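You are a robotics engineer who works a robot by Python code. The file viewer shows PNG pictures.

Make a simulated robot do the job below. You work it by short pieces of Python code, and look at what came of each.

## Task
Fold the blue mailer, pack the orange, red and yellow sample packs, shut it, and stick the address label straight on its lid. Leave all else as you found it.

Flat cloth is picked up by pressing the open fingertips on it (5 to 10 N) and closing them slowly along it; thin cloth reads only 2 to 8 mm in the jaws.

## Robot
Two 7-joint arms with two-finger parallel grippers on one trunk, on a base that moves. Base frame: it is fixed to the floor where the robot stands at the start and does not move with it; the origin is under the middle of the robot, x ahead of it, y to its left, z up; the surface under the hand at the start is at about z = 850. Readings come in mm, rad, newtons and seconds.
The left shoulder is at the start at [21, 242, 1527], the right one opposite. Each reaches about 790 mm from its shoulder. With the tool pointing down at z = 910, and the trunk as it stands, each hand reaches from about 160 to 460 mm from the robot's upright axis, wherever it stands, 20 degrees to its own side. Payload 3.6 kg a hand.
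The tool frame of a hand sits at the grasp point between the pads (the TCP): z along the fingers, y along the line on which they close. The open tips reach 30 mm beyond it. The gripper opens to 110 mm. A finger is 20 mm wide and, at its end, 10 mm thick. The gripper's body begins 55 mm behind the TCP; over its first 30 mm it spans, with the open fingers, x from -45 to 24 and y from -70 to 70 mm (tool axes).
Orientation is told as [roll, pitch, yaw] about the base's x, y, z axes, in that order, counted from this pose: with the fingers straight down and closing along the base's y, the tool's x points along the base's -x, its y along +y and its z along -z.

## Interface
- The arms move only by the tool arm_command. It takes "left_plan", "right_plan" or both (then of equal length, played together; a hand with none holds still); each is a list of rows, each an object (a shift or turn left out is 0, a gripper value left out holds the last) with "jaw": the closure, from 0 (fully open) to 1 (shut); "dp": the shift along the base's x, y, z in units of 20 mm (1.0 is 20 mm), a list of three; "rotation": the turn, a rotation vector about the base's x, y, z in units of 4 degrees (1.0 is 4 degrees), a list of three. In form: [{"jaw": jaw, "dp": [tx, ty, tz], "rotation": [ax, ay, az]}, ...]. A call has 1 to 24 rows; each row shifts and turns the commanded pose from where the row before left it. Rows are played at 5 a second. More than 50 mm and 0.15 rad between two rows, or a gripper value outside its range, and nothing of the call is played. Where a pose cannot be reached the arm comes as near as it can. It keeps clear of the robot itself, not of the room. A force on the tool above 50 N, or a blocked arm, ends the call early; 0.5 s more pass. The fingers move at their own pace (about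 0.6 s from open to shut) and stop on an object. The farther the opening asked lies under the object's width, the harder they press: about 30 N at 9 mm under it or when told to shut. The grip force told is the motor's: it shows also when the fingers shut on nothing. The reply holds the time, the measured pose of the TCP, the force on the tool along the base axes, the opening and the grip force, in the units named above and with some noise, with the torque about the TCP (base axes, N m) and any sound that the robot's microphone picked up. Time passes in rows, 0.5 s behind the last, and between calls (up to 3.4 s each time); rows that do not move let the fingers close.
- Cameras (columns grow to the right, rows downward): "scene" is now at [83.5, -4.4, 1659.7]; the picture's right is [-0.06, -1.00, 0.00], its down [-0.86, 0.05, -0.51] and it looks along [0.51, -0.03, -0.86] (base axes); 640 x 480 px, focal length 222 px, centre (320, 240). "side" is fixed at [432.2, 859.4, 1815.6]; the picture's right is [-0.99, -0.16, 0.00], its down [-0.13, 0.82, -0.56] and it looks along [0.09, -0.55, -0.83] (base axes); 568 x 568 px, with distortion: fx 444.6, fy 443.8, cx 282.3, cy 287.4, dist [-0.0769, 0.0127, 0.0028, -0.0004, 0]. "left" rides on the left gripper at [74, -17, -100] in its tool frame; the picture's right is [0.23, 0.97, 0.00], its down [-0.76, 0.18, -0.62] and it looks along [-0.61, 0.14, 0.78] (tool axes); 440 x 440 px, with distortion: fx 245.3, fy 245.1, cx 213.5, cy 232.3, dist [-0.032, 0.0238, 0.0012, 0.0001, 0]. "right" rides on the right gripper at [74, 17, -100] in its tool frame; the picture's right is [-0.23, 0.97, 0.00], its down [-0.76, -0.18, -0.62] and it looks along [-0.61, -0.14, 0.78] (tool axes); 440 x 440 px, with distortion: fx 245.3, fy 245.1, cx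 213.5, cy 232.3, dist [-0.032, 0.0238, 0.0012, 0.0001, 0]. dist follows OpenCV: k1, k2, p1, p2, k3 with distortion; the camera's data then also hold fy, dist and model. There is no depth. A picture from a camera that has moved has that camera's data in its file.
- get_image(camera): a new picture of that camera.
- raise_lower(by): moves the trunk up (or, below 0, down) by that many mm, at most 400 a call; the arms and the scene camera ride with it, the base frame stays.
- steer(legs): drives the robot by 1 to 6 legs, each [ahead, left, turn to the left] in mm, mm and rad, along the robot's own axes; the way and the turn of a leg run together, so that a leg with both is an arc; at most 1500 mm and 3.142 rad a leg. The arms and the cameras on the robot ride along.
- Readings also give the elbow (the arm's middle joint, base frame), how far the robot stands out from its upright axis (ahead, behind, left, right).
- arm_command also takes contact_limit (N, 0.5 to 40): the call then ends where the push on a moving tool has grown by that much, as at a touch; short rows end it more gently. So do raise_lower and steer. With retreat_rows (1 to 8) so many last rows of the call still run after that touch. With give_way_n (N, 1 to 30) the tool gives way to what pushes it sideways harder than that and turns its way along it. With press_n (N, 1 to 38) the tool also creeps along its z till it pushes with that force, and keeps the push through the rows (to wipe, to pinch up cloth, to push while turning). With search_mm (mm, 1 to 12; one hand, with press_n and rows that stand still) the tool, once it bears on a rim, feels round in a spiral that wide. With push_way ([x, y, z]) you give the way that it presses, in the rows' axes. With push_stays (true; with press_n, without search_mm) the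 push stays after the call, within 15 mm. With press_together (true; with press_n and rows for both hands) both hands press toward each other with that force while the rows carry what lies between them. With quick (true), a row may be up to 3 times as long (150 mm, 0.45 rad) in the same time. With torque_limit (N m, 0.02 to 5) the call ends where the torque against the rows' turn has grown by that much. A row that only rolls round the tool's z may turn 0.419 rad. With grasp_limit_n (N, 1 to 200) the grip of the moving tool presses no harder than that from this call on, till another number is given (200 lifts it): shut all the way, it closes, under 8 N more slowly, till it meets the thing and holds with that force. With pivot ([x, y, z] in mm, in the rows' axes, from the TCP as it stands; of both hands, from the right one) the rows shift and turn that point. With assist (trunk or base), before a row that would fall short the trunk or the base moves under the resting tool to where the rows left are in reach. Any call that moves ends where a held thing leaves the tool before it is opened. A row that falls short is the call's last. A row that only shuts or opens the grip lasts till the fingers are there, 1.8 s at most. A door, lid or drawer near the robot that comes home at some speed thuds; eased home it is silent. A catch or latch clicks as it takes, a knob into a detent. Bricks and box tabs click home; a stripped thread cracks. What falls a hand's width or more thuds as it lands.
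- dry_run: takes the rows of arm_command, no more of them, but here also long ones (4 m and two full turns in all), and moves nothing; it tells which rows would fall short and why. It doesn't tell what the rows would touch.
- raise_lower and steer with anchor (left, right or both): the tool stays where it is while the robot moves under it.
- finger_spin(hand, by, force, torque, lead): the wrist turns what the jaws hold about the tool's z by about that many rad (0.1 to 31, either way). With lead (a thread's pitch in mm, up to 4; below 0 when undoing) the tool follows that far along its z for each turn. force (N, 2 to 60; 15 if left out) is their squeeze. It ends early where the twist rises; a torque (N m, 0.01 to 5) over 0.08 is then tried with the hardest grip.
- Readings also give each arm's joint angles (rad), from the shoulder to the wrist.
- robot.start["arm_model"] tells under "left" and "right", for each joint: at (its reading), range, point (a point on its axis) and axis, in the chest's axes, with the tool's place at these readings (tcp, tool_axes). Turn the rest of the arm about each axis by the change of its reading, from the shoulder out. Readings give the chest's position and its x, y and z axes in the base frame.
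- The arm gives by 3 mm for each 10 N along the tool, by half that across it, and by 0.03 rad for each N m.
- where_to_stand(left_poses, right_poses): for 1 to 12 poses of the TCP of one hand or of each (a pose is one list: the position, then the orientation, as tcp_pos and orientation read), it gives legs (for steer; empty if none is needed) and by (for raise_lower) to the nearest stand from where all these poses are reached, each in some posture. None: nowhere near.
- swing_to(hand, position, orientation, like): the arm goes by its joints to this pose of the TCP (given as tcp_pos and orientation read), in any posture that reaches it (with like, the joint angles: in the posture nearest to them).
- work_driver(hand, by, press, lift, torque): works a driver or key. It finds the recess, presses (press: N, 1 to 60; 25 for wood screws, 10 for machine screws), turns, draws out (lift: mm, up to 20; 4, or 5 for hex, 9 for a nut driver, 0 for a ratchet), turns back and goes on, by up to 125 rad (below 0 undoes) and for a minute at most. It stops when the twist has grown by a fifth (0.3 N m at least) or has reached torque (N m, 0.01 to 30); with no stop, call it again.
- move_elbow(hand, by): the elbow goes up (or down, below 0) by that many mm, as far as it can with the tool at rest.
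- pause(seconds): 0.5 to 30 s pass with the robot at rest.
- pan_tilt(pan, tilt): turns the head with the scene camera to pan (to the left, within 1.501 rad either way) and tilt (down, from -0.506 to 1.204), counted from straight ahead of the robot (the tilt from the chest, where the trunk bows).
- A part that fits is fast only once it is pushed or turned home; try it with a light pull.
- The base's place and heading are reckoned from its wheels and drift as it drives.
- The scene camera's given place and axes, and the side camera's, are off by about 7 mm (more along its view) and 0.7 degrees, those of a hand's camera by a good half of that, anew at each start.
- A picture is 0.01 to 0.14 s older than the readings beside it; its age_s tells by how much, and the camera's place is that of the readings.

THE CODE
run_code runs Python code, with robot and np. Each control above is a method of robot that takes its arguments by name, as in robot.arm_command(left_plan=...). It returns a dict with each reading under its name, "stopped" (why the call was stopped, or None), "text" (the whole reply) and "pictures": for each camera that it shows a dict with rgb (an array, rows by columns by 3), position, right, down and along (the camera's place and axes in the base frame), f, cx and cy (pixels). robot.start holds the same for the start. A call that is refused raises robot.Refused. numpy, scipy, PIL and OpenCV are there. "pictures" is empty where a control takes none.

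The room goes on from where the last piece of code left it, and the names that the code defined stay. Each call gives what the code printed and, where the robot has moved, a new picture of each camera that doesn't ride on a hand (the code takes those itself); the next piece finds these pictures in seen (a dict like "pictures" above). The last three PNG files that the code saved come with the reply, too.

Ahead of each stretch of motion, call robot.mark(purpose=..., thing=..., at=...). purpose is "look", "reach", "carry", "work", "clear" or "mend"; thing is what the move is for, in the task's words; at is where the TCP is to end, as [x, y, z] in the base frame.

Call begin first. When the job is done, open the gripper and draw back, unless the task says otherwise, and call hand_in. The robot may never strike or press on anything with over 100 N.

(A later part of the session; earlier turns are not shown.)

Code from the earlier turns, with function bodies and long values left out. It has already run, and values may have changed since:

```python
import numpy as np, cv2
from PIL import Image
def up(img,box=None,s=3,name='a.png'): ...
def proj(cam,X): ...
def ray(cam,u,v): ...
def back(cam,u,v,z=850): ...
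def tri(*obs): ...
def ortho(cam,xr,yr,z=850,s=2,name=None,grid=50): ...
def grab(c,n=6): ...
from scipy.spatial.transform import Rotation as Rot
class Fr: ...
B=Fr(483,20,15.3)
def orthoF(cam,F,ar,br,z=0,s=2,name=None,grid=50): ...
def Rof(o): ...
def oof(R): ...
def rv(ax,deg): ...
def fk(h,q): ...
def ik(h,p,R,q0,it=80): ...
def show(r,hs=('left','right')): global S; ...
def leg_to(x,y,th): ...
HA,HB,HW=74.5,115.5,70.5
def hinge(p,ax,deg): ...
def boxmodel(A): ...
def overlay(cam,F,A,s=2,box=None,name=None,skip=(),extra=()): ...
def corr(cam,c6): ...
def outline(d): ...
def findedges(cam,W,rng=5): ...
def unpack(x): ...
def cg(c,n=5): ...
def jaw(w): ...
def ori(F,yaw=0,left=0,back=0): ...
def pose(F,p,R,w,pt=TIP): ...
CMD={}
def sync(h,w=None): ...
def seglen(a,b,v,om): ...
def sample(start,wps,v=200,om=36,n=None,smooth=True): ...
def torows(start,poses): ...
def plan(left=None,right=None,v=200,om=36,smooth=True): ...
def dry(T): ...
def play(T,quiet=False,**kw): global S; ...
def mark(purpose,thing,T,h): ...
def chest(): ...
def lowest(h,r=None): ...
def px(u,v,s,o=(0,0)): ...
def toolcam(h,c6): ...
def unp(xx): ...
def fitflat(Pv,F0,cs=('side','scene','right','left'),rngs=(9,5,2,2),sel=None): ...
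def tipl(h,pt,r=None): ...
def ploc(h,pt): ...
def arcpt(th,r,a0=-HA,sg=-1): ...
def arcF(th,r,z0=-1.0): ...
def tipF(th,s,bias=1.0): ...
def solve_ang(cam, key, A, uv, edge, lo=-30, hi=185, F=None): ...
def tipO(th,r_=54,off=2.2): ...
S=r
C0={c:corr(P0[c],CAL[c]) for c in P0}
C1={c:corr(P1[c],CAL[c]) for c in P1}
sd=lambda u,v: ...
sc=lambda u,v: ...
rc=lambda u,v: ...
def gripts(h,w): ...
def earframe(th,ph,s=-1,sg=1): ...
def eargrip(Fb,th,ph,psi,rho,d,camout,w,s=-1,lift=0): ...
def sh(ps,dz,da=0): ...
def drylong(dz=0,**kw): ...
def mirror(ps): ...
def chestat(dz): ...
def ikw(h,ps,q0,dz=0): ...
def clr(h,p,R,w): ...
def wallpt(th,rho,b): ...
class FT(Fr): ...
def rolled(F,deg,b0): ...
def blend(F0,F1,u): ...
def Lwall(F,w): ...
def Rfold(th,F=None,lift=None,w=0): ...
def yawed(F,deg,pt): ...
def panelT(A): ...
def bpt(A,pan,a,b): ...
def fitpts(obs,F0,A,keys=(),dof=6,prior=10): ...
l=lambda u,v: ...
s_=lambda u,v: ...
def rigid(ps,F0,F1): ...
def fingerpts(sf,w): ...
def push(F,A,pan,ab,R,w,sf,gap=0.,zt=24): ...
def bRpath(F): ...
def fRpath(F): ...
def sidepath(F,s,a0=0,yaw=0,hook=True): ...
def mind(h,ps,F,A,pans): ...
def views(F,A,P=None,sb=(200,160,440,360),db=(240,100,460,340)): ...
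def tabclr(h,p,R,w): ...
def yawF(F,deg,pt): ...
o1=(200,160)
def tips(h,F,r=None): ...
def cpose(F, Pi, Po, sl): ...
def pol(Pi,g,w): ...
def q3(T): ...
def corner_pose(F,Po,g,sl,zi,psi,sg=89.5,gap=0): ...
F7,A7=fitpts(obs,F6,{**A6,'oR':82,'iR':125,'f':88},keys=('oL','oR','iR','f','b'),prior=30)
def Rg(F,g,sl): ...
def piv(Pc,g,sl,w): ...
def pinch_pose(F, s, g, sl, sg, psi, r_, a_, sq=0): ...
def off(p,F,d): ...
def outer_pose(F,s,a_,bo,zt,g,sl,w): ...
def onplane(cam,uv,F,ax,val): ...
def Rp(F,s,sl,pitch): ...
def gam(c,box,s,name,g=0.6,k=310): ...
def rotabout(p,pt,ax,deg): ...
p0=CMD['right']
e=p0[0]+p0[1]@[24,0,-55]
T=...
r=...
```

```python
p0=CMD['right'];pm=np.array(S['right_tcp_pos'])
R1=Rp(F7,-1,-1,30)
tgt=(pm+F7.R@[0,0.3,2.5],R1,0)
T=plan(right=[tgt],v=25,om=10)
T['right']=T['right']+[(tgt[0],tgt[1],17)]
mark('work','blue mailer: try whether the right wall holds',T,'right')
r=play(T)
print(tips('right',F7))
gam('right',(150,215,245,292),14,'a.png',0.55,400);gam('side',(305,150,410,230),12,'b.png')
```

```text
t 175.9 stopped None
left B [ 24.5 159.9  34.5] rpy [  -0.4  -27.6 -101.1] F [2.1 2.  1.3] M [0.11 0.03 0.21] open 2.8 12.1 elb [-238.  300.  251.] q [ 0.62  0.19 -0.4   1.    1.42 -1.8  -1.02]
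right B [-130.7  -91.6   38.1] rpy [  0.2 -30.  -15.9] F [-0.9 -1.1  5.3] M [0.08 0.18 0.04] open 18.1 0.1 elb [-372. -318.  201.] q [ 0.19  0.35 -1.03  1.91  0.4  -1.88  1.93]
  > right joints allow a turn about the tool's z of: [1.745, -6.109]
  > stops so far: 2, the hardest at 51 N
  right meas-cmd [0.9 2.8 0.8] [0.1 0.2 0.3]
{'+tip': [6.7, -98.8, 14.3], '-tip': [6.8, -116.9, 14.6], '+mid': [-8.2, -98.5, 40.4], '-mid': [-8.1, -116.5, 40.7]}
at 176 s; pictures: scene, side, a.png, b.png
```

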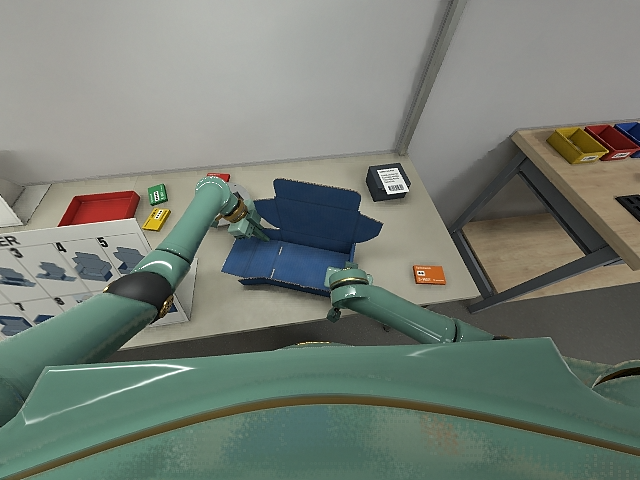

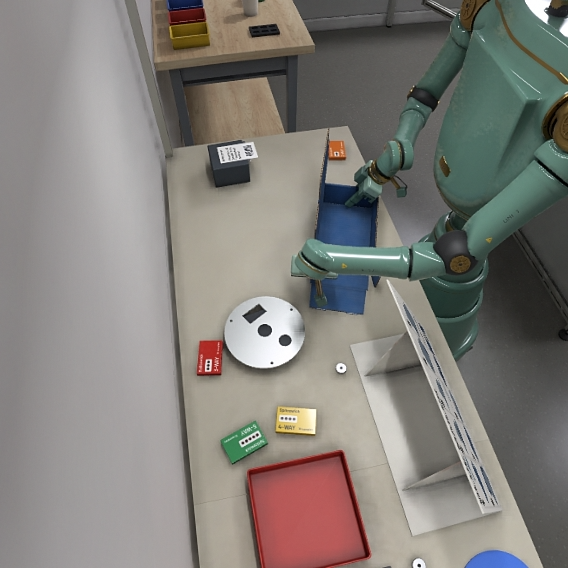

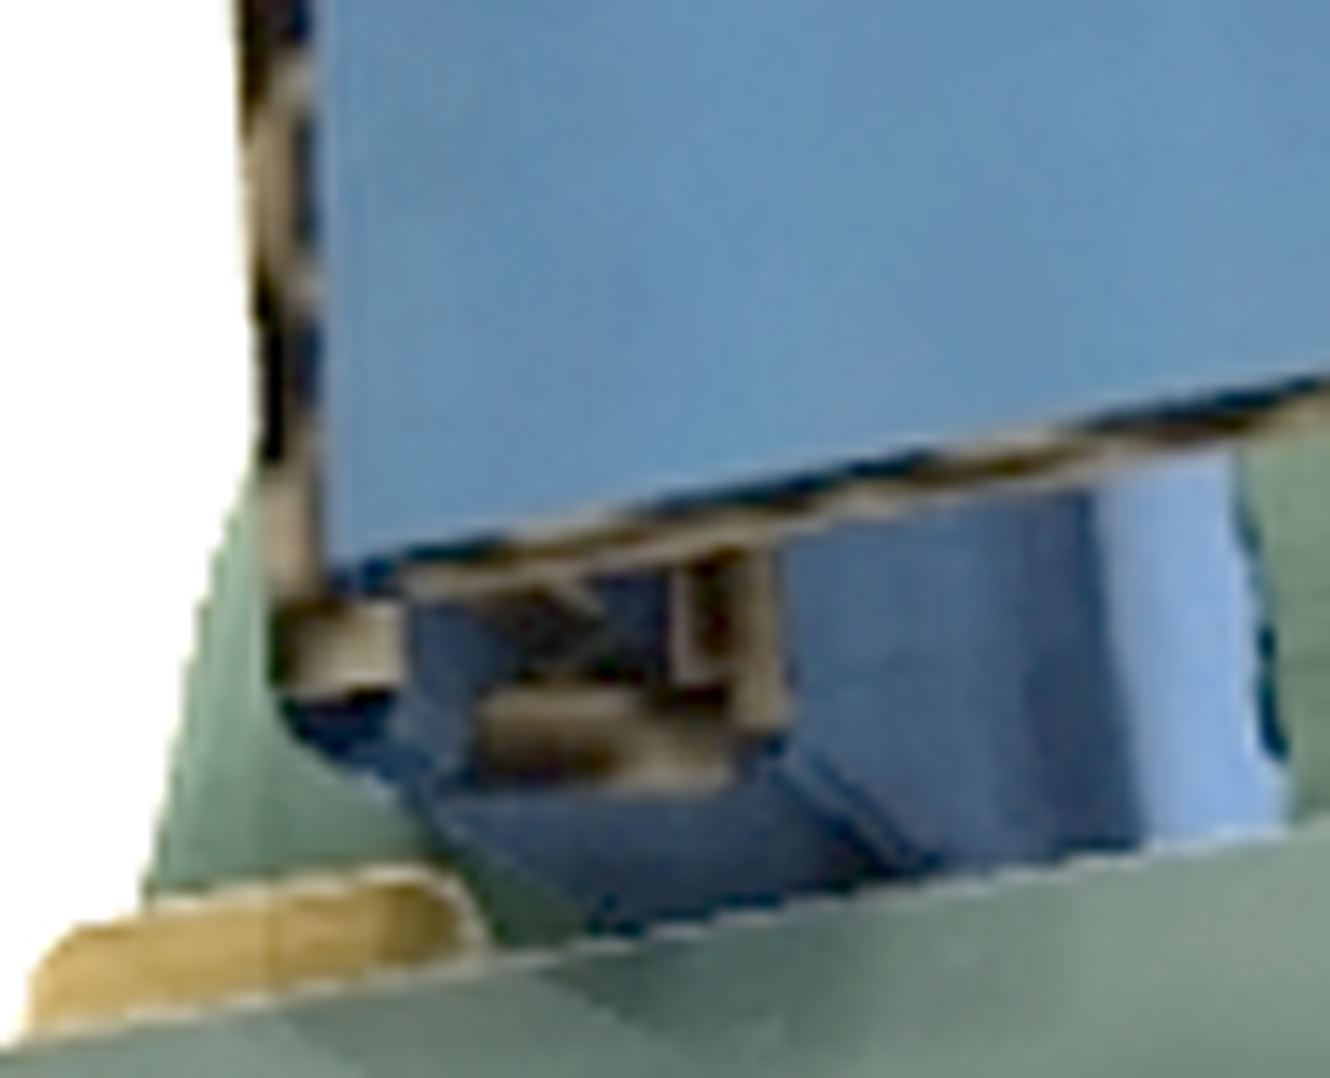

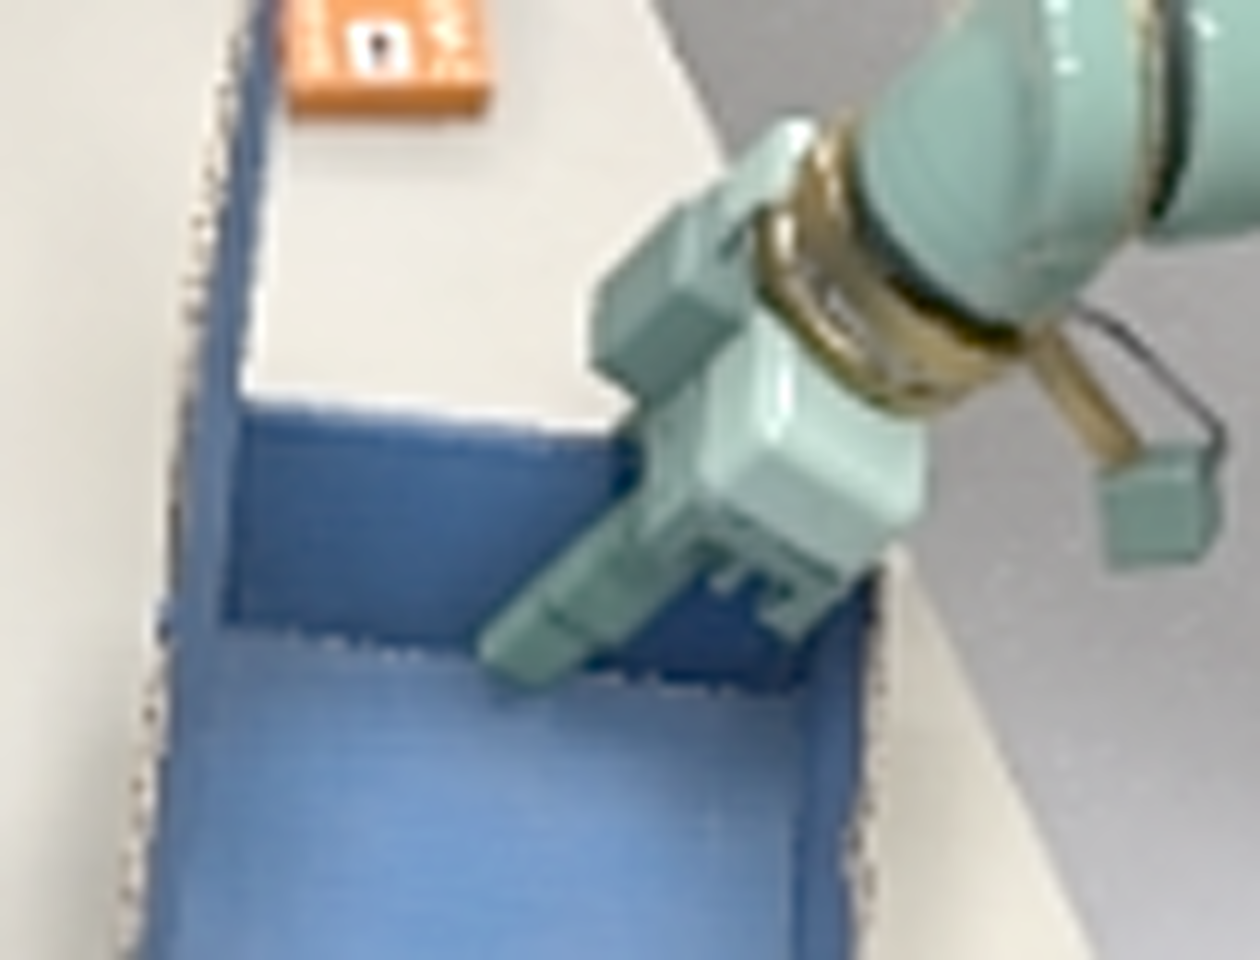

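```python
LOG=[]
_ac=robot.arm_command
STD=('left_','right_','clock','trunk travel','stands out','chest axes','head pan','robot x','chest pos','right joints allow','left joints allow','stops so far')
def play(T,quiet=False,**kw):
    global S
    N=len(next(iter(T.values())));nc=int(np.ceil(N/24));ch=int(np.ceil(N/nc))
    for i in range(0,N,ch):
        r=robot.arm_command(**{h+'_plan':torows(CMD[h],t[i:i+ch]) for h,t in T.items()},**kw);S=r;LOG.append(r['text'])
        for l in r['text'].split('\n'):
            if not l.startswith(STD): print('  !!',l)
        for h,t in T.items(): CMD[h]=t[i:i+ch][-1]
        if r['stopped']:
            for h in T: sync(h)
            break
    if not quiet: show(r)
    for h in T: print(' ',h,'meas-cmd',np.round((np.array(r[h+'_tcp_pos'])-CMD[h][0])@B.R,1),np.round(np.degrees(Rot.from_matrix(Rof(r[h+'_orientation'])@CMD[h][1].T).as_rotvec())@B.R,1))
    return r
def grab(c,n=6):
    ims=[]
    for i in range(n):
        r=robot.get_image(camera=c);p=r['pictures'][c]; ims.append(p['rgb'].astype(np.float32))
        if any(k in r['text'].lower() for k in ('click','heard','sound','thud')): print('  !! (picture)',r['text'])
    p=dict(p); p['rgb']=np.clip(np.mean(ims,0)+0.5,0,255).astype(np.uint8); return p
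print(repr(robot.get_image(camera='side')['text']))
R1=Rp(F7,-1,-10,34.5)
Wp=[pose(F7,[-56,-107.3,79],R1,27,pt=[24,-2,-55]),pose(F7,[-56,-107.3,63],R1,27,pt=[24,-2,-55])]
T=plan(right=Wp[:1],v=30,om=14);T['right']=[(p,R,27) for p,R,w in T['right']]
T['right']+=[off(Wp[0],F7,[0,0,-d]) for d in (3,6,9,11,13,15,16,16,16)]
if dry(T):
    mark('work','blue mailer: press the top of the right wall home',T,'right')
    r=play(T)
    print(r['right_mean force'],tips('right',F7))
    gam('right',(150,215,245,292),14,'a.png',0.55,400);gam('side',(305,150,410,230),12,'b.png')
```

```text
'taken'
14 rows: every row is in reach
t 178.8 stopped None
left B [ 23.  159.7  33.6] rpy [  -0.3  -27.7 -101.5] F [1.4 0.5 0.3] M [0.   0.09 0.1 ] open 2.8 11.7 elb [-239.  297.  252.] q [ 0.62  0.19 -0.4   1.    1.42 -1.8  -1.02]
right B [-128.   -92.2   36.5] rpy [-10.3 -32.7  -9.7] F [-2.2 -3.4 26.8] M [0.42 1.26 0.12] open 26.8 0.1 elb [-365. -297.  197.] q [ 0.21  0.27 -1.06  1.83  0.36 -2.03  1.93]
  > right joints allow a turn about the tool's z of: [1.571, -5.934]
  > stops so far: 2, the hardest at 51 N
  right meas-cmd [0.6 3.3 7.6] [0.7 1.5 0.6]
[-0.77, -2.62, 27.29] {'+tip': [10.7, -98.2, 11.8], '-tip': [11.1, -124.6, 16.3], '+mid': [-5.6, -94.2, 36.6], '-mid': [-5.2, -120.6, 41.2]}
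at 179 s; pictures: scene, side, a.png, b.png
```

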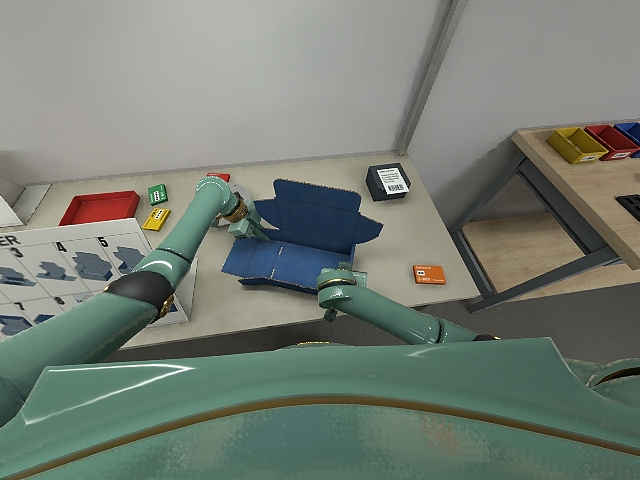

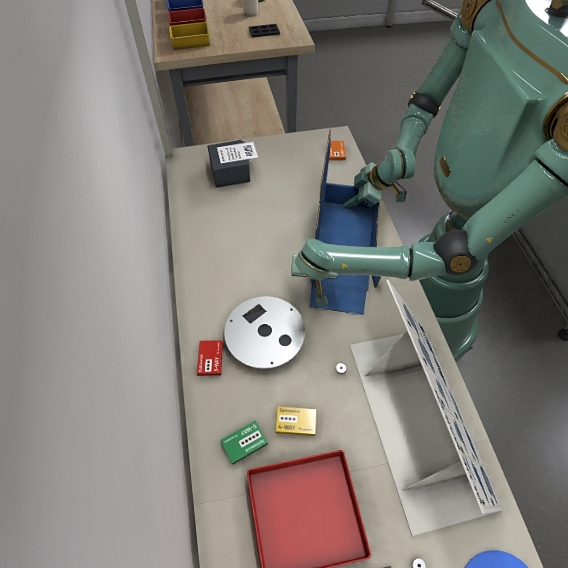

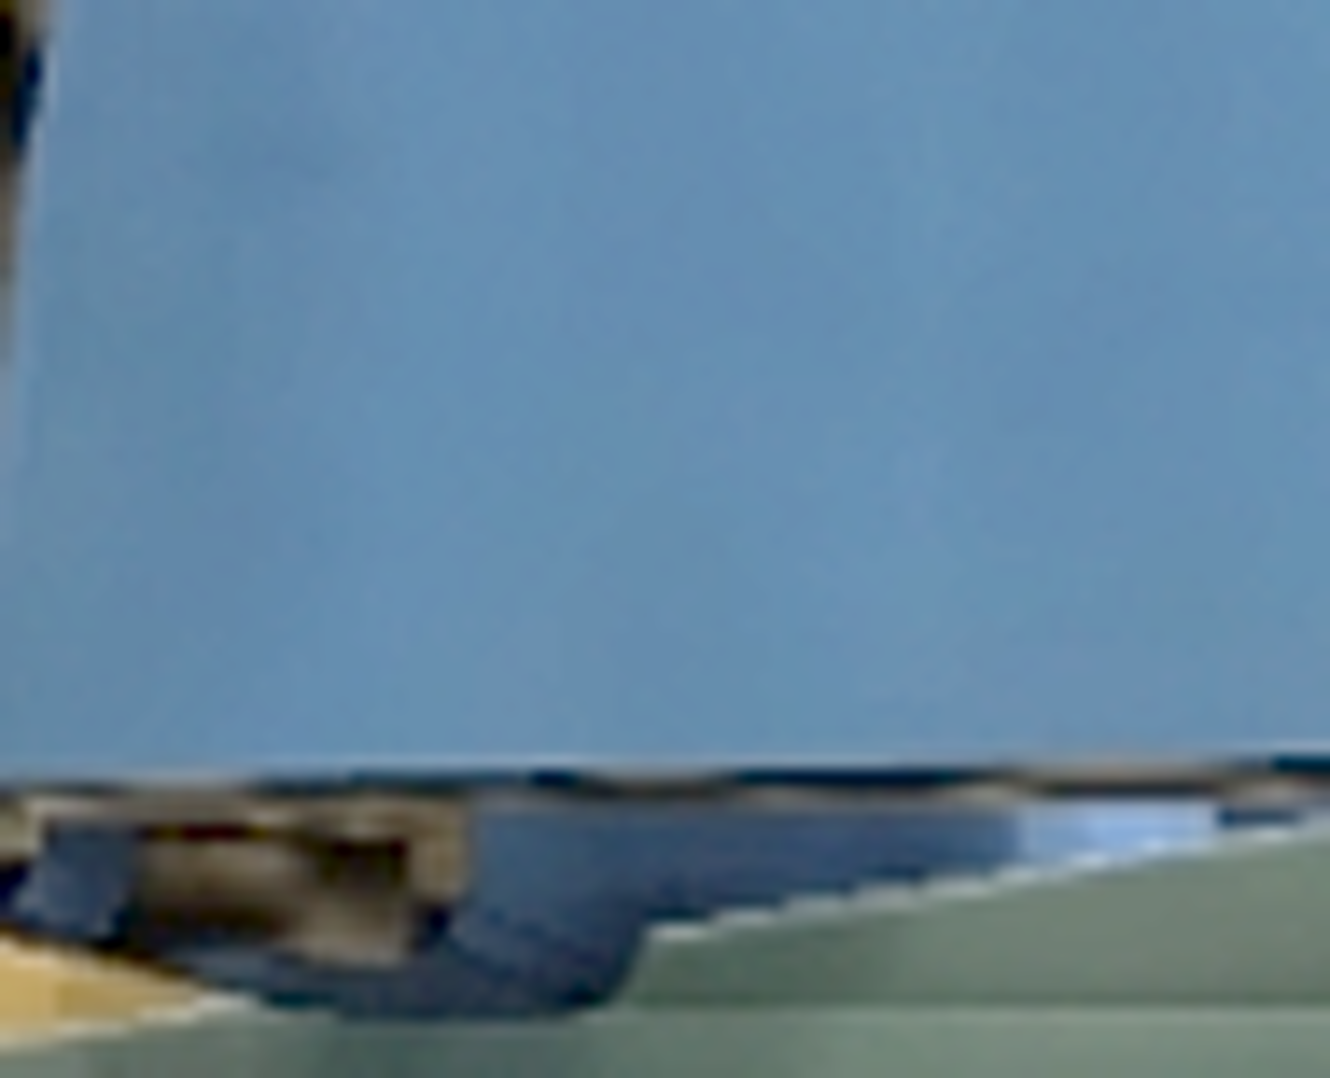

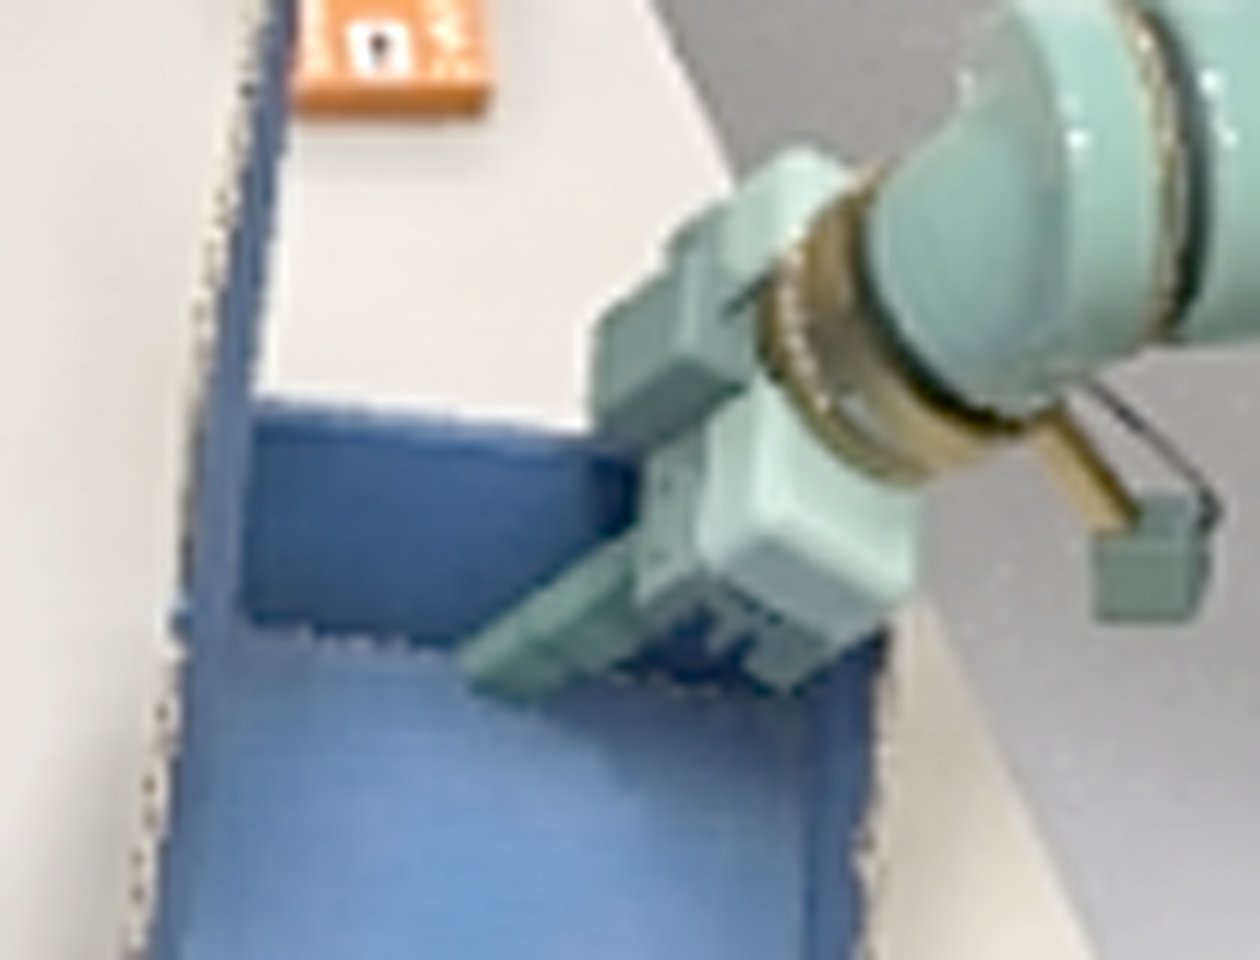

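```python
R1=Rp(F7,-1,-1.0,30)
g1=pose(F7,[-56,-110.6,79],R1,20,pt=[24,0,-55])
T=plan(right=[g1],v=40,om=16)
T['right']=T['right']+[(g1[0],g1[1],0)]
mark('reach','blue mailer: grip the finished right wall',T,'right')
r=play(T,grasp_limit_n=200)
P={c:cg(c) for c in ('scene','side','left','right')}
print('table leg foot',np.round(B.l(back(P['scene'],386,330,0))),'base',np.round(B.l([33,-96.6,0])))
up(P['scene']['rgb'],(200,160,440,360),5,'a.png');up(P['side']['rgb'],(290,110,420,330),6,'b.png')
Image.fromarray(np.hstack([cv2.resize(P[c]['rgb'],None,fx=2,fy=2,interpolation=cv2.INTER_CUBIC) for c in ('left','right')])).save('c.png')
```

```text
t 181.1 stopped None
left B [ 24.6 160.7  34.9] rpy [  -0.3  -27.6 -101.5] F [ 1.5  2.8 -0.3] M [-0.01  0.04  0.07] open 2.8 12.1 elb [-239.  299.  254.] q [ 0.62  0.19 -0.4   1.    1.42 -1.81 -1.02]
right B [-131.2  -94.    41.1] rpy [  0.2 -30.3 -16.3] F [-1.7 -3.2  1.5] M [-0.04  0.04 -0.03] open 9.1 29.5 elb [-365. -319.  201.] q [ 0.2   0.36 -1.04  1.92  0.41 -1.9   1.95]
  > right joints allow a turn about the tool's z of: [1.745, -6.109]
  > stops so far: 2, the hardest at 51 N
  right meas-cmd [0.2 1.3 0.2] [-0.  -0.1 -0.1]
table leg foot [-163. -437. -850.] base [-465.    6. -850.]
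at 181 s; pictures: scene, side, a.png, b.png, c.png
```

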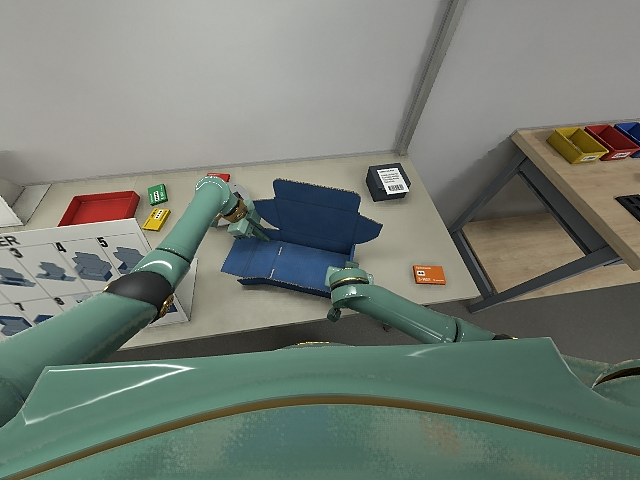

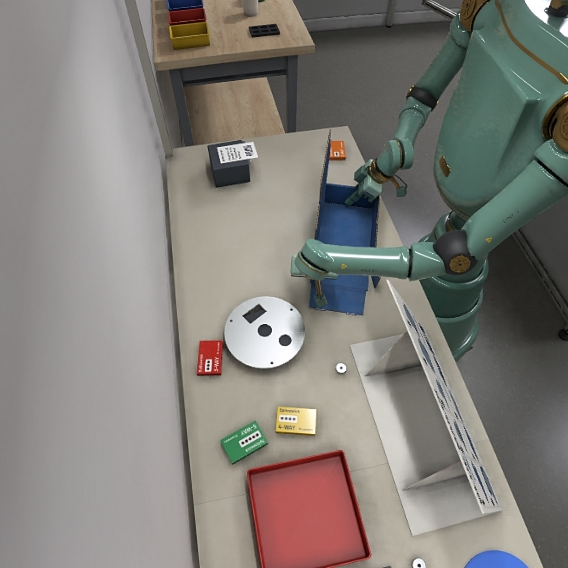

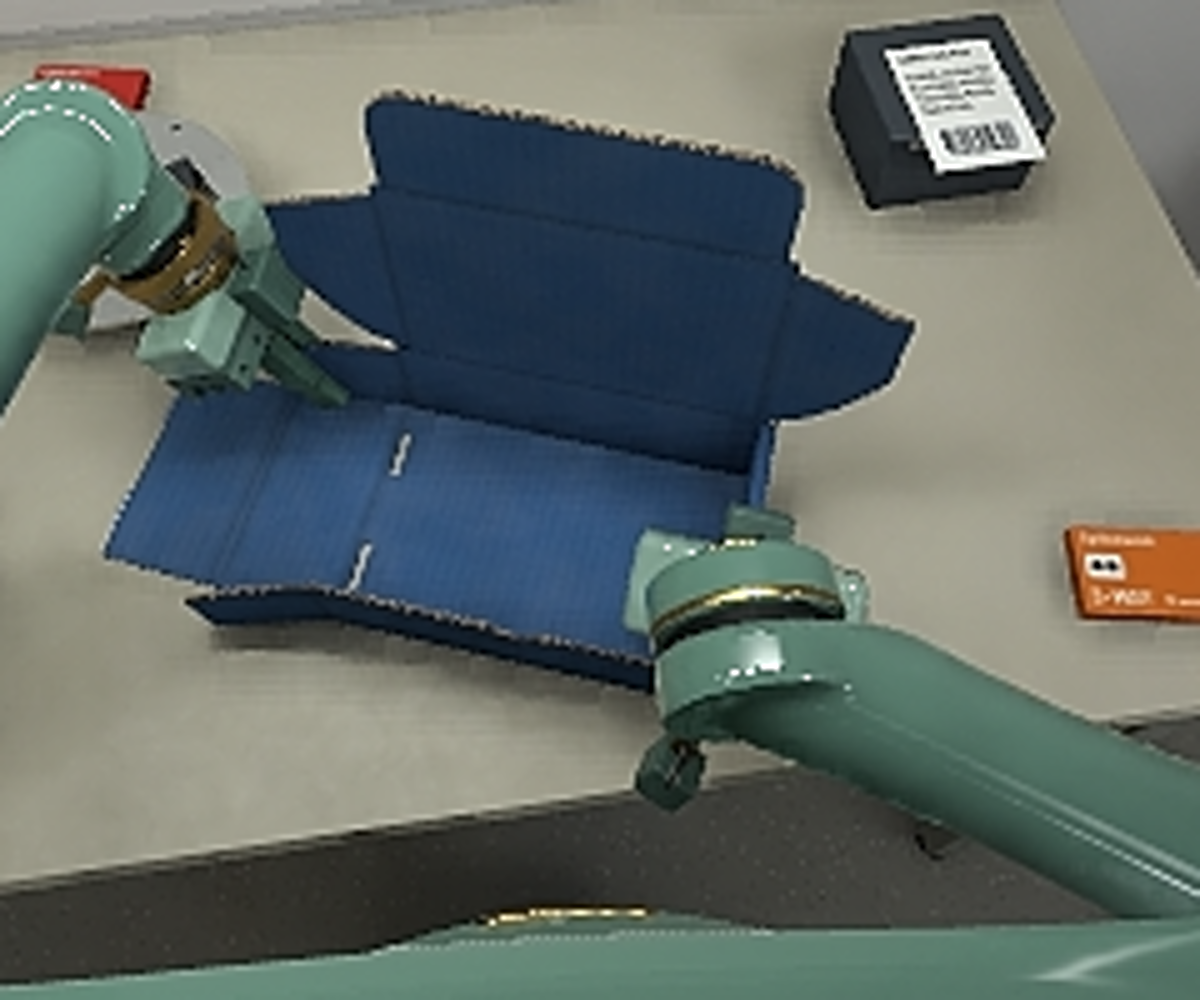

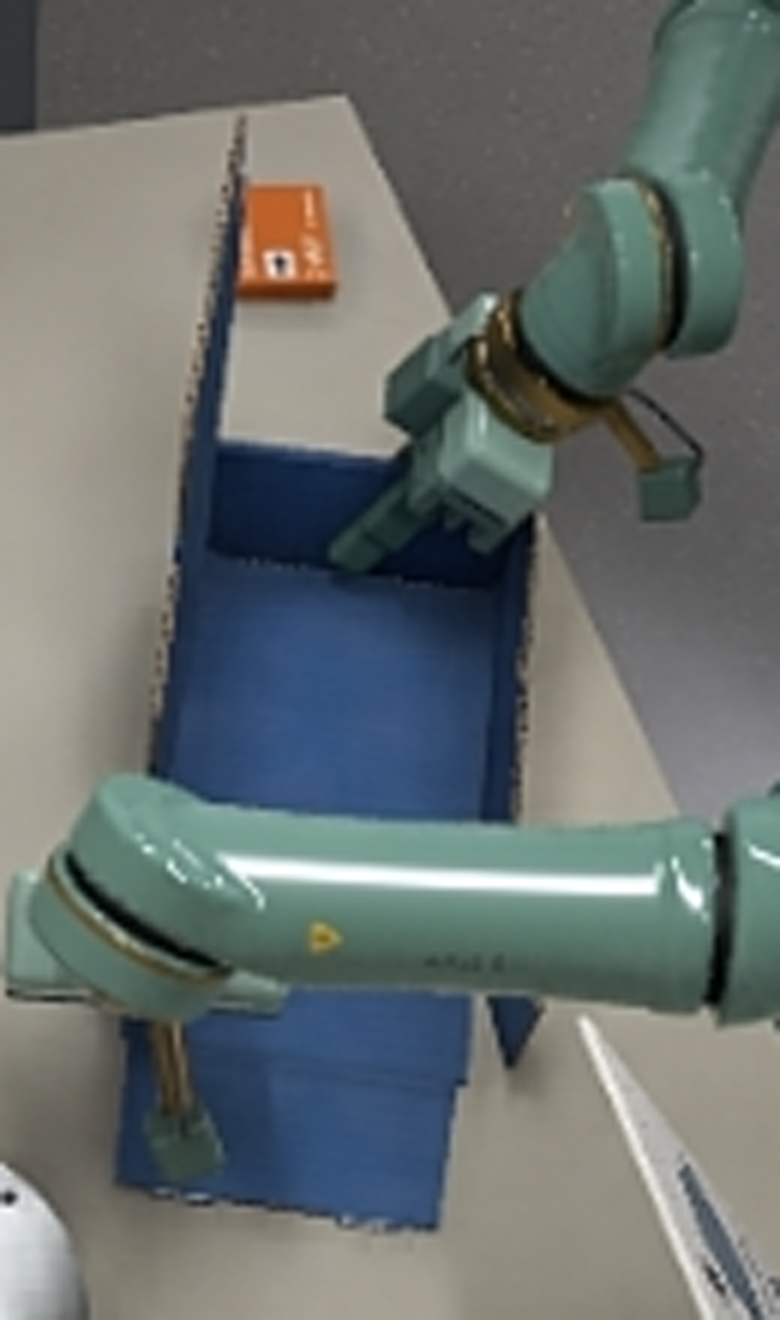

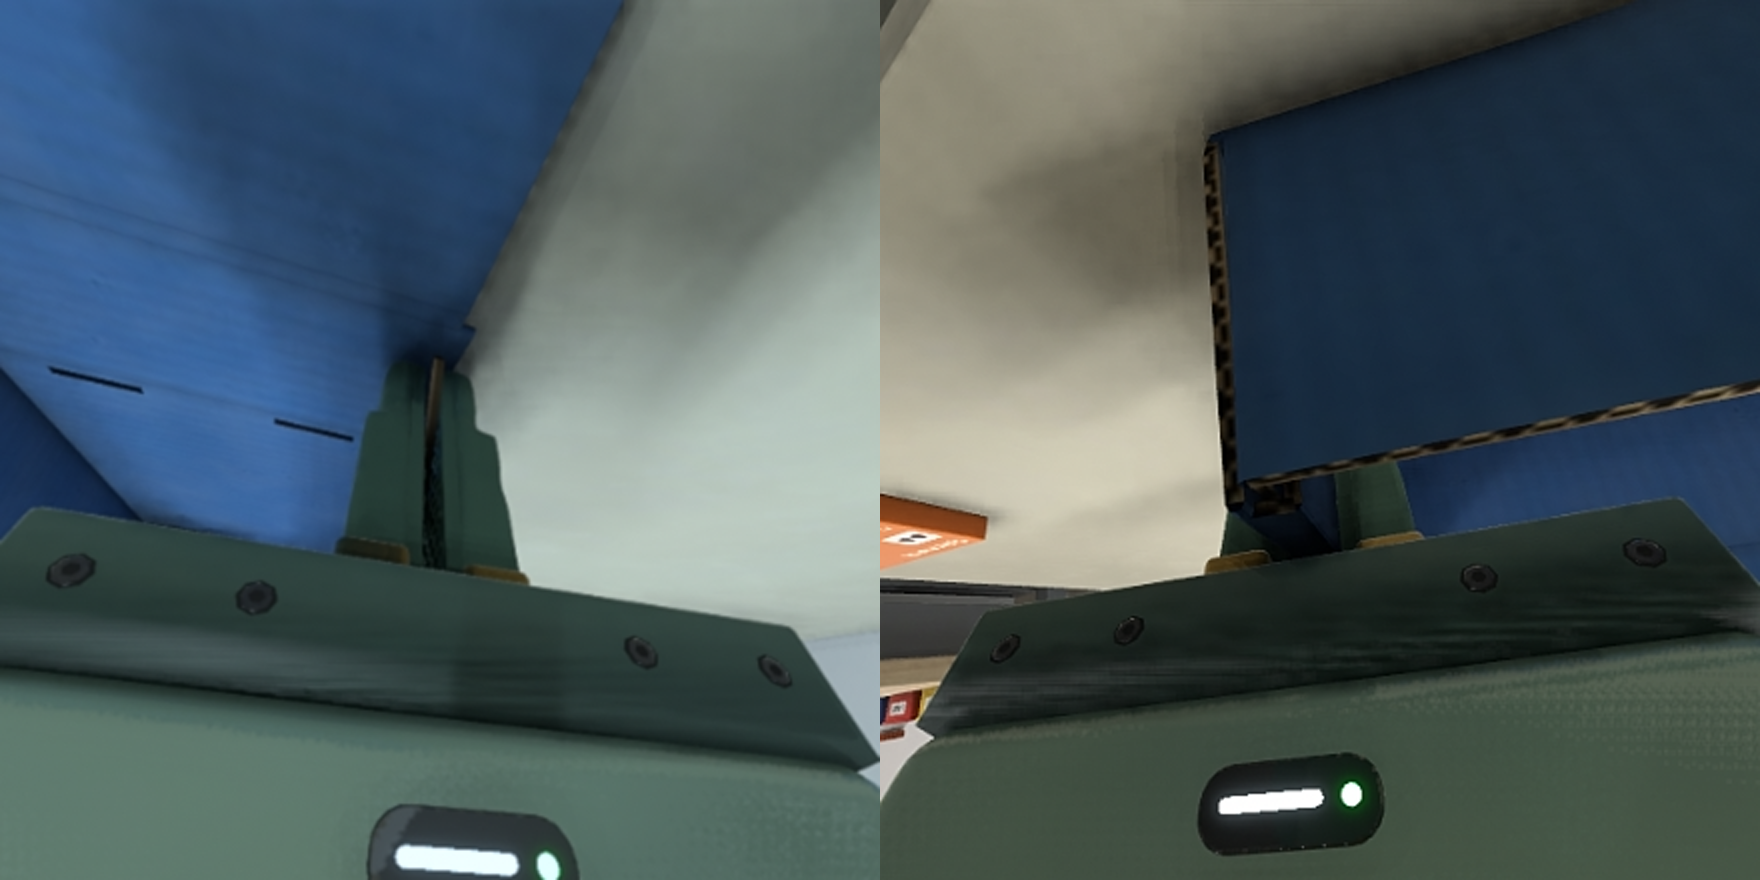

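```python
sc_=P['scene'];sd_=P['side'];rc_=P['right'];lc_=P['left']
o2b=(290,110)
obs=[(sc_,('floor',39,109.5),px(401,454,5,o1)),(sc_,('iL',-68.5,262.3),px(104,556,5,o1)),(sc_,('dL',261,167),px(265,207,5,o1)),(sc_,('dR',261,-167),px(915,323,5,o1)),(sc_,('lid',290,105),px(378,185,5,o1)),(sc_,('f',-145,113),px(325,588,5,o1)),
(sd_,('iL',-68.5,262.3),px(437,1228,6,o2b)),(sd_,('iL',68.5,262.3),px(116,1183,6,o2b)),(lc_,('floor',-39,109.5),px(96,380,2)),(lc_,('floor',39,109.5),px(314,429,2)),(lc_,('oL',74.5,188),px(476,327,2)),
(rc_,('f',-145,-113),px(1241-880,486,2)),(rc_,('oR',-74.5,-188),px(1234-880,505,2)),(rc_,('floor',-74.5,-115.5),px(1213-880,138,2)),(sd_,('oR',74.5,-188),px(218,440,6,o2b))]
A8={**A7,'oR':90,'iR':180,'fR':90,'bR':90,'f':88,'b':90,'iL':0,'oL':0}
F8,A8=fitpts(obs,F7,A8,keys=('f','b','lid'),prior=30)
for a_,b_ in ((HA,HB),(-HA,HB),(HA,-HB),(-HA,-HB)): print(a_,b_,np.round(B.l(F8.w([a_,b_,0])),1))
print(tips('right',F8),tips('left',F8))
S_side=cg('side',12);S_scene=cg('scene',12)
up(S_side['rgb'],(180,280,370,480),7,'a.png');up(S_scene['rgb'],(130,160,260,250),10,'b.png')
up(C0['scene']['rgb'] if isinstance(C0,dict) and 'scene' in C0 else S_scene['rgb'],None,2,'c.png');print(type(C0),list(C0.keys())[:6],list(C1.keys())[:6])
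```

```text
fit [ 2.4  2.   0.8  0.8 -0.1  0.7] {'f': 87.8, 'b': 105.3, 'lid': -24.4} res [-0.7 -0.1 -1.5  0.3 -0.  -0.5  0.3  1.2 -0.4 -0.6 -3.6 -1.7  0.8 -0.2 -0.4 -0.   0.  -0.7  0.9 -1.1 -0.5  0.7  0.9 -1.3 -0.6  1.3 -0.6  0.2 -1.7  0.1]
74.5 115.5 [ 12.8 103.    2. ]
-74.5 115.5 [-130.9  142.5    3.2]
74.5 -115.5 [ -48.5 -119.7   -2.1]
-74.5 -115.5 [-192.1  -80.2   -0.9]
{'+tip': [3.0, -108.0, 16.6], '-tip': [2.9, -117.1, 16.7], '+mid': [-12.3, -107.4, 42.4], '-mid': [-12.4, -116.5, 42.5]} {'+tip': [72.7, 160.6, 5.5], '-tip': [69.9, 160.4, 5.4], '+mid': [71.7, 174.9, 31.8], '-mid': [68.9, 174.8, 31.8]}
<class 'dict'> ['scene', 'side', 'left', 'right'] ['scene', 'side', 'left', 'right']
at 181 s; pictures: a.png, b.png, c.png
```

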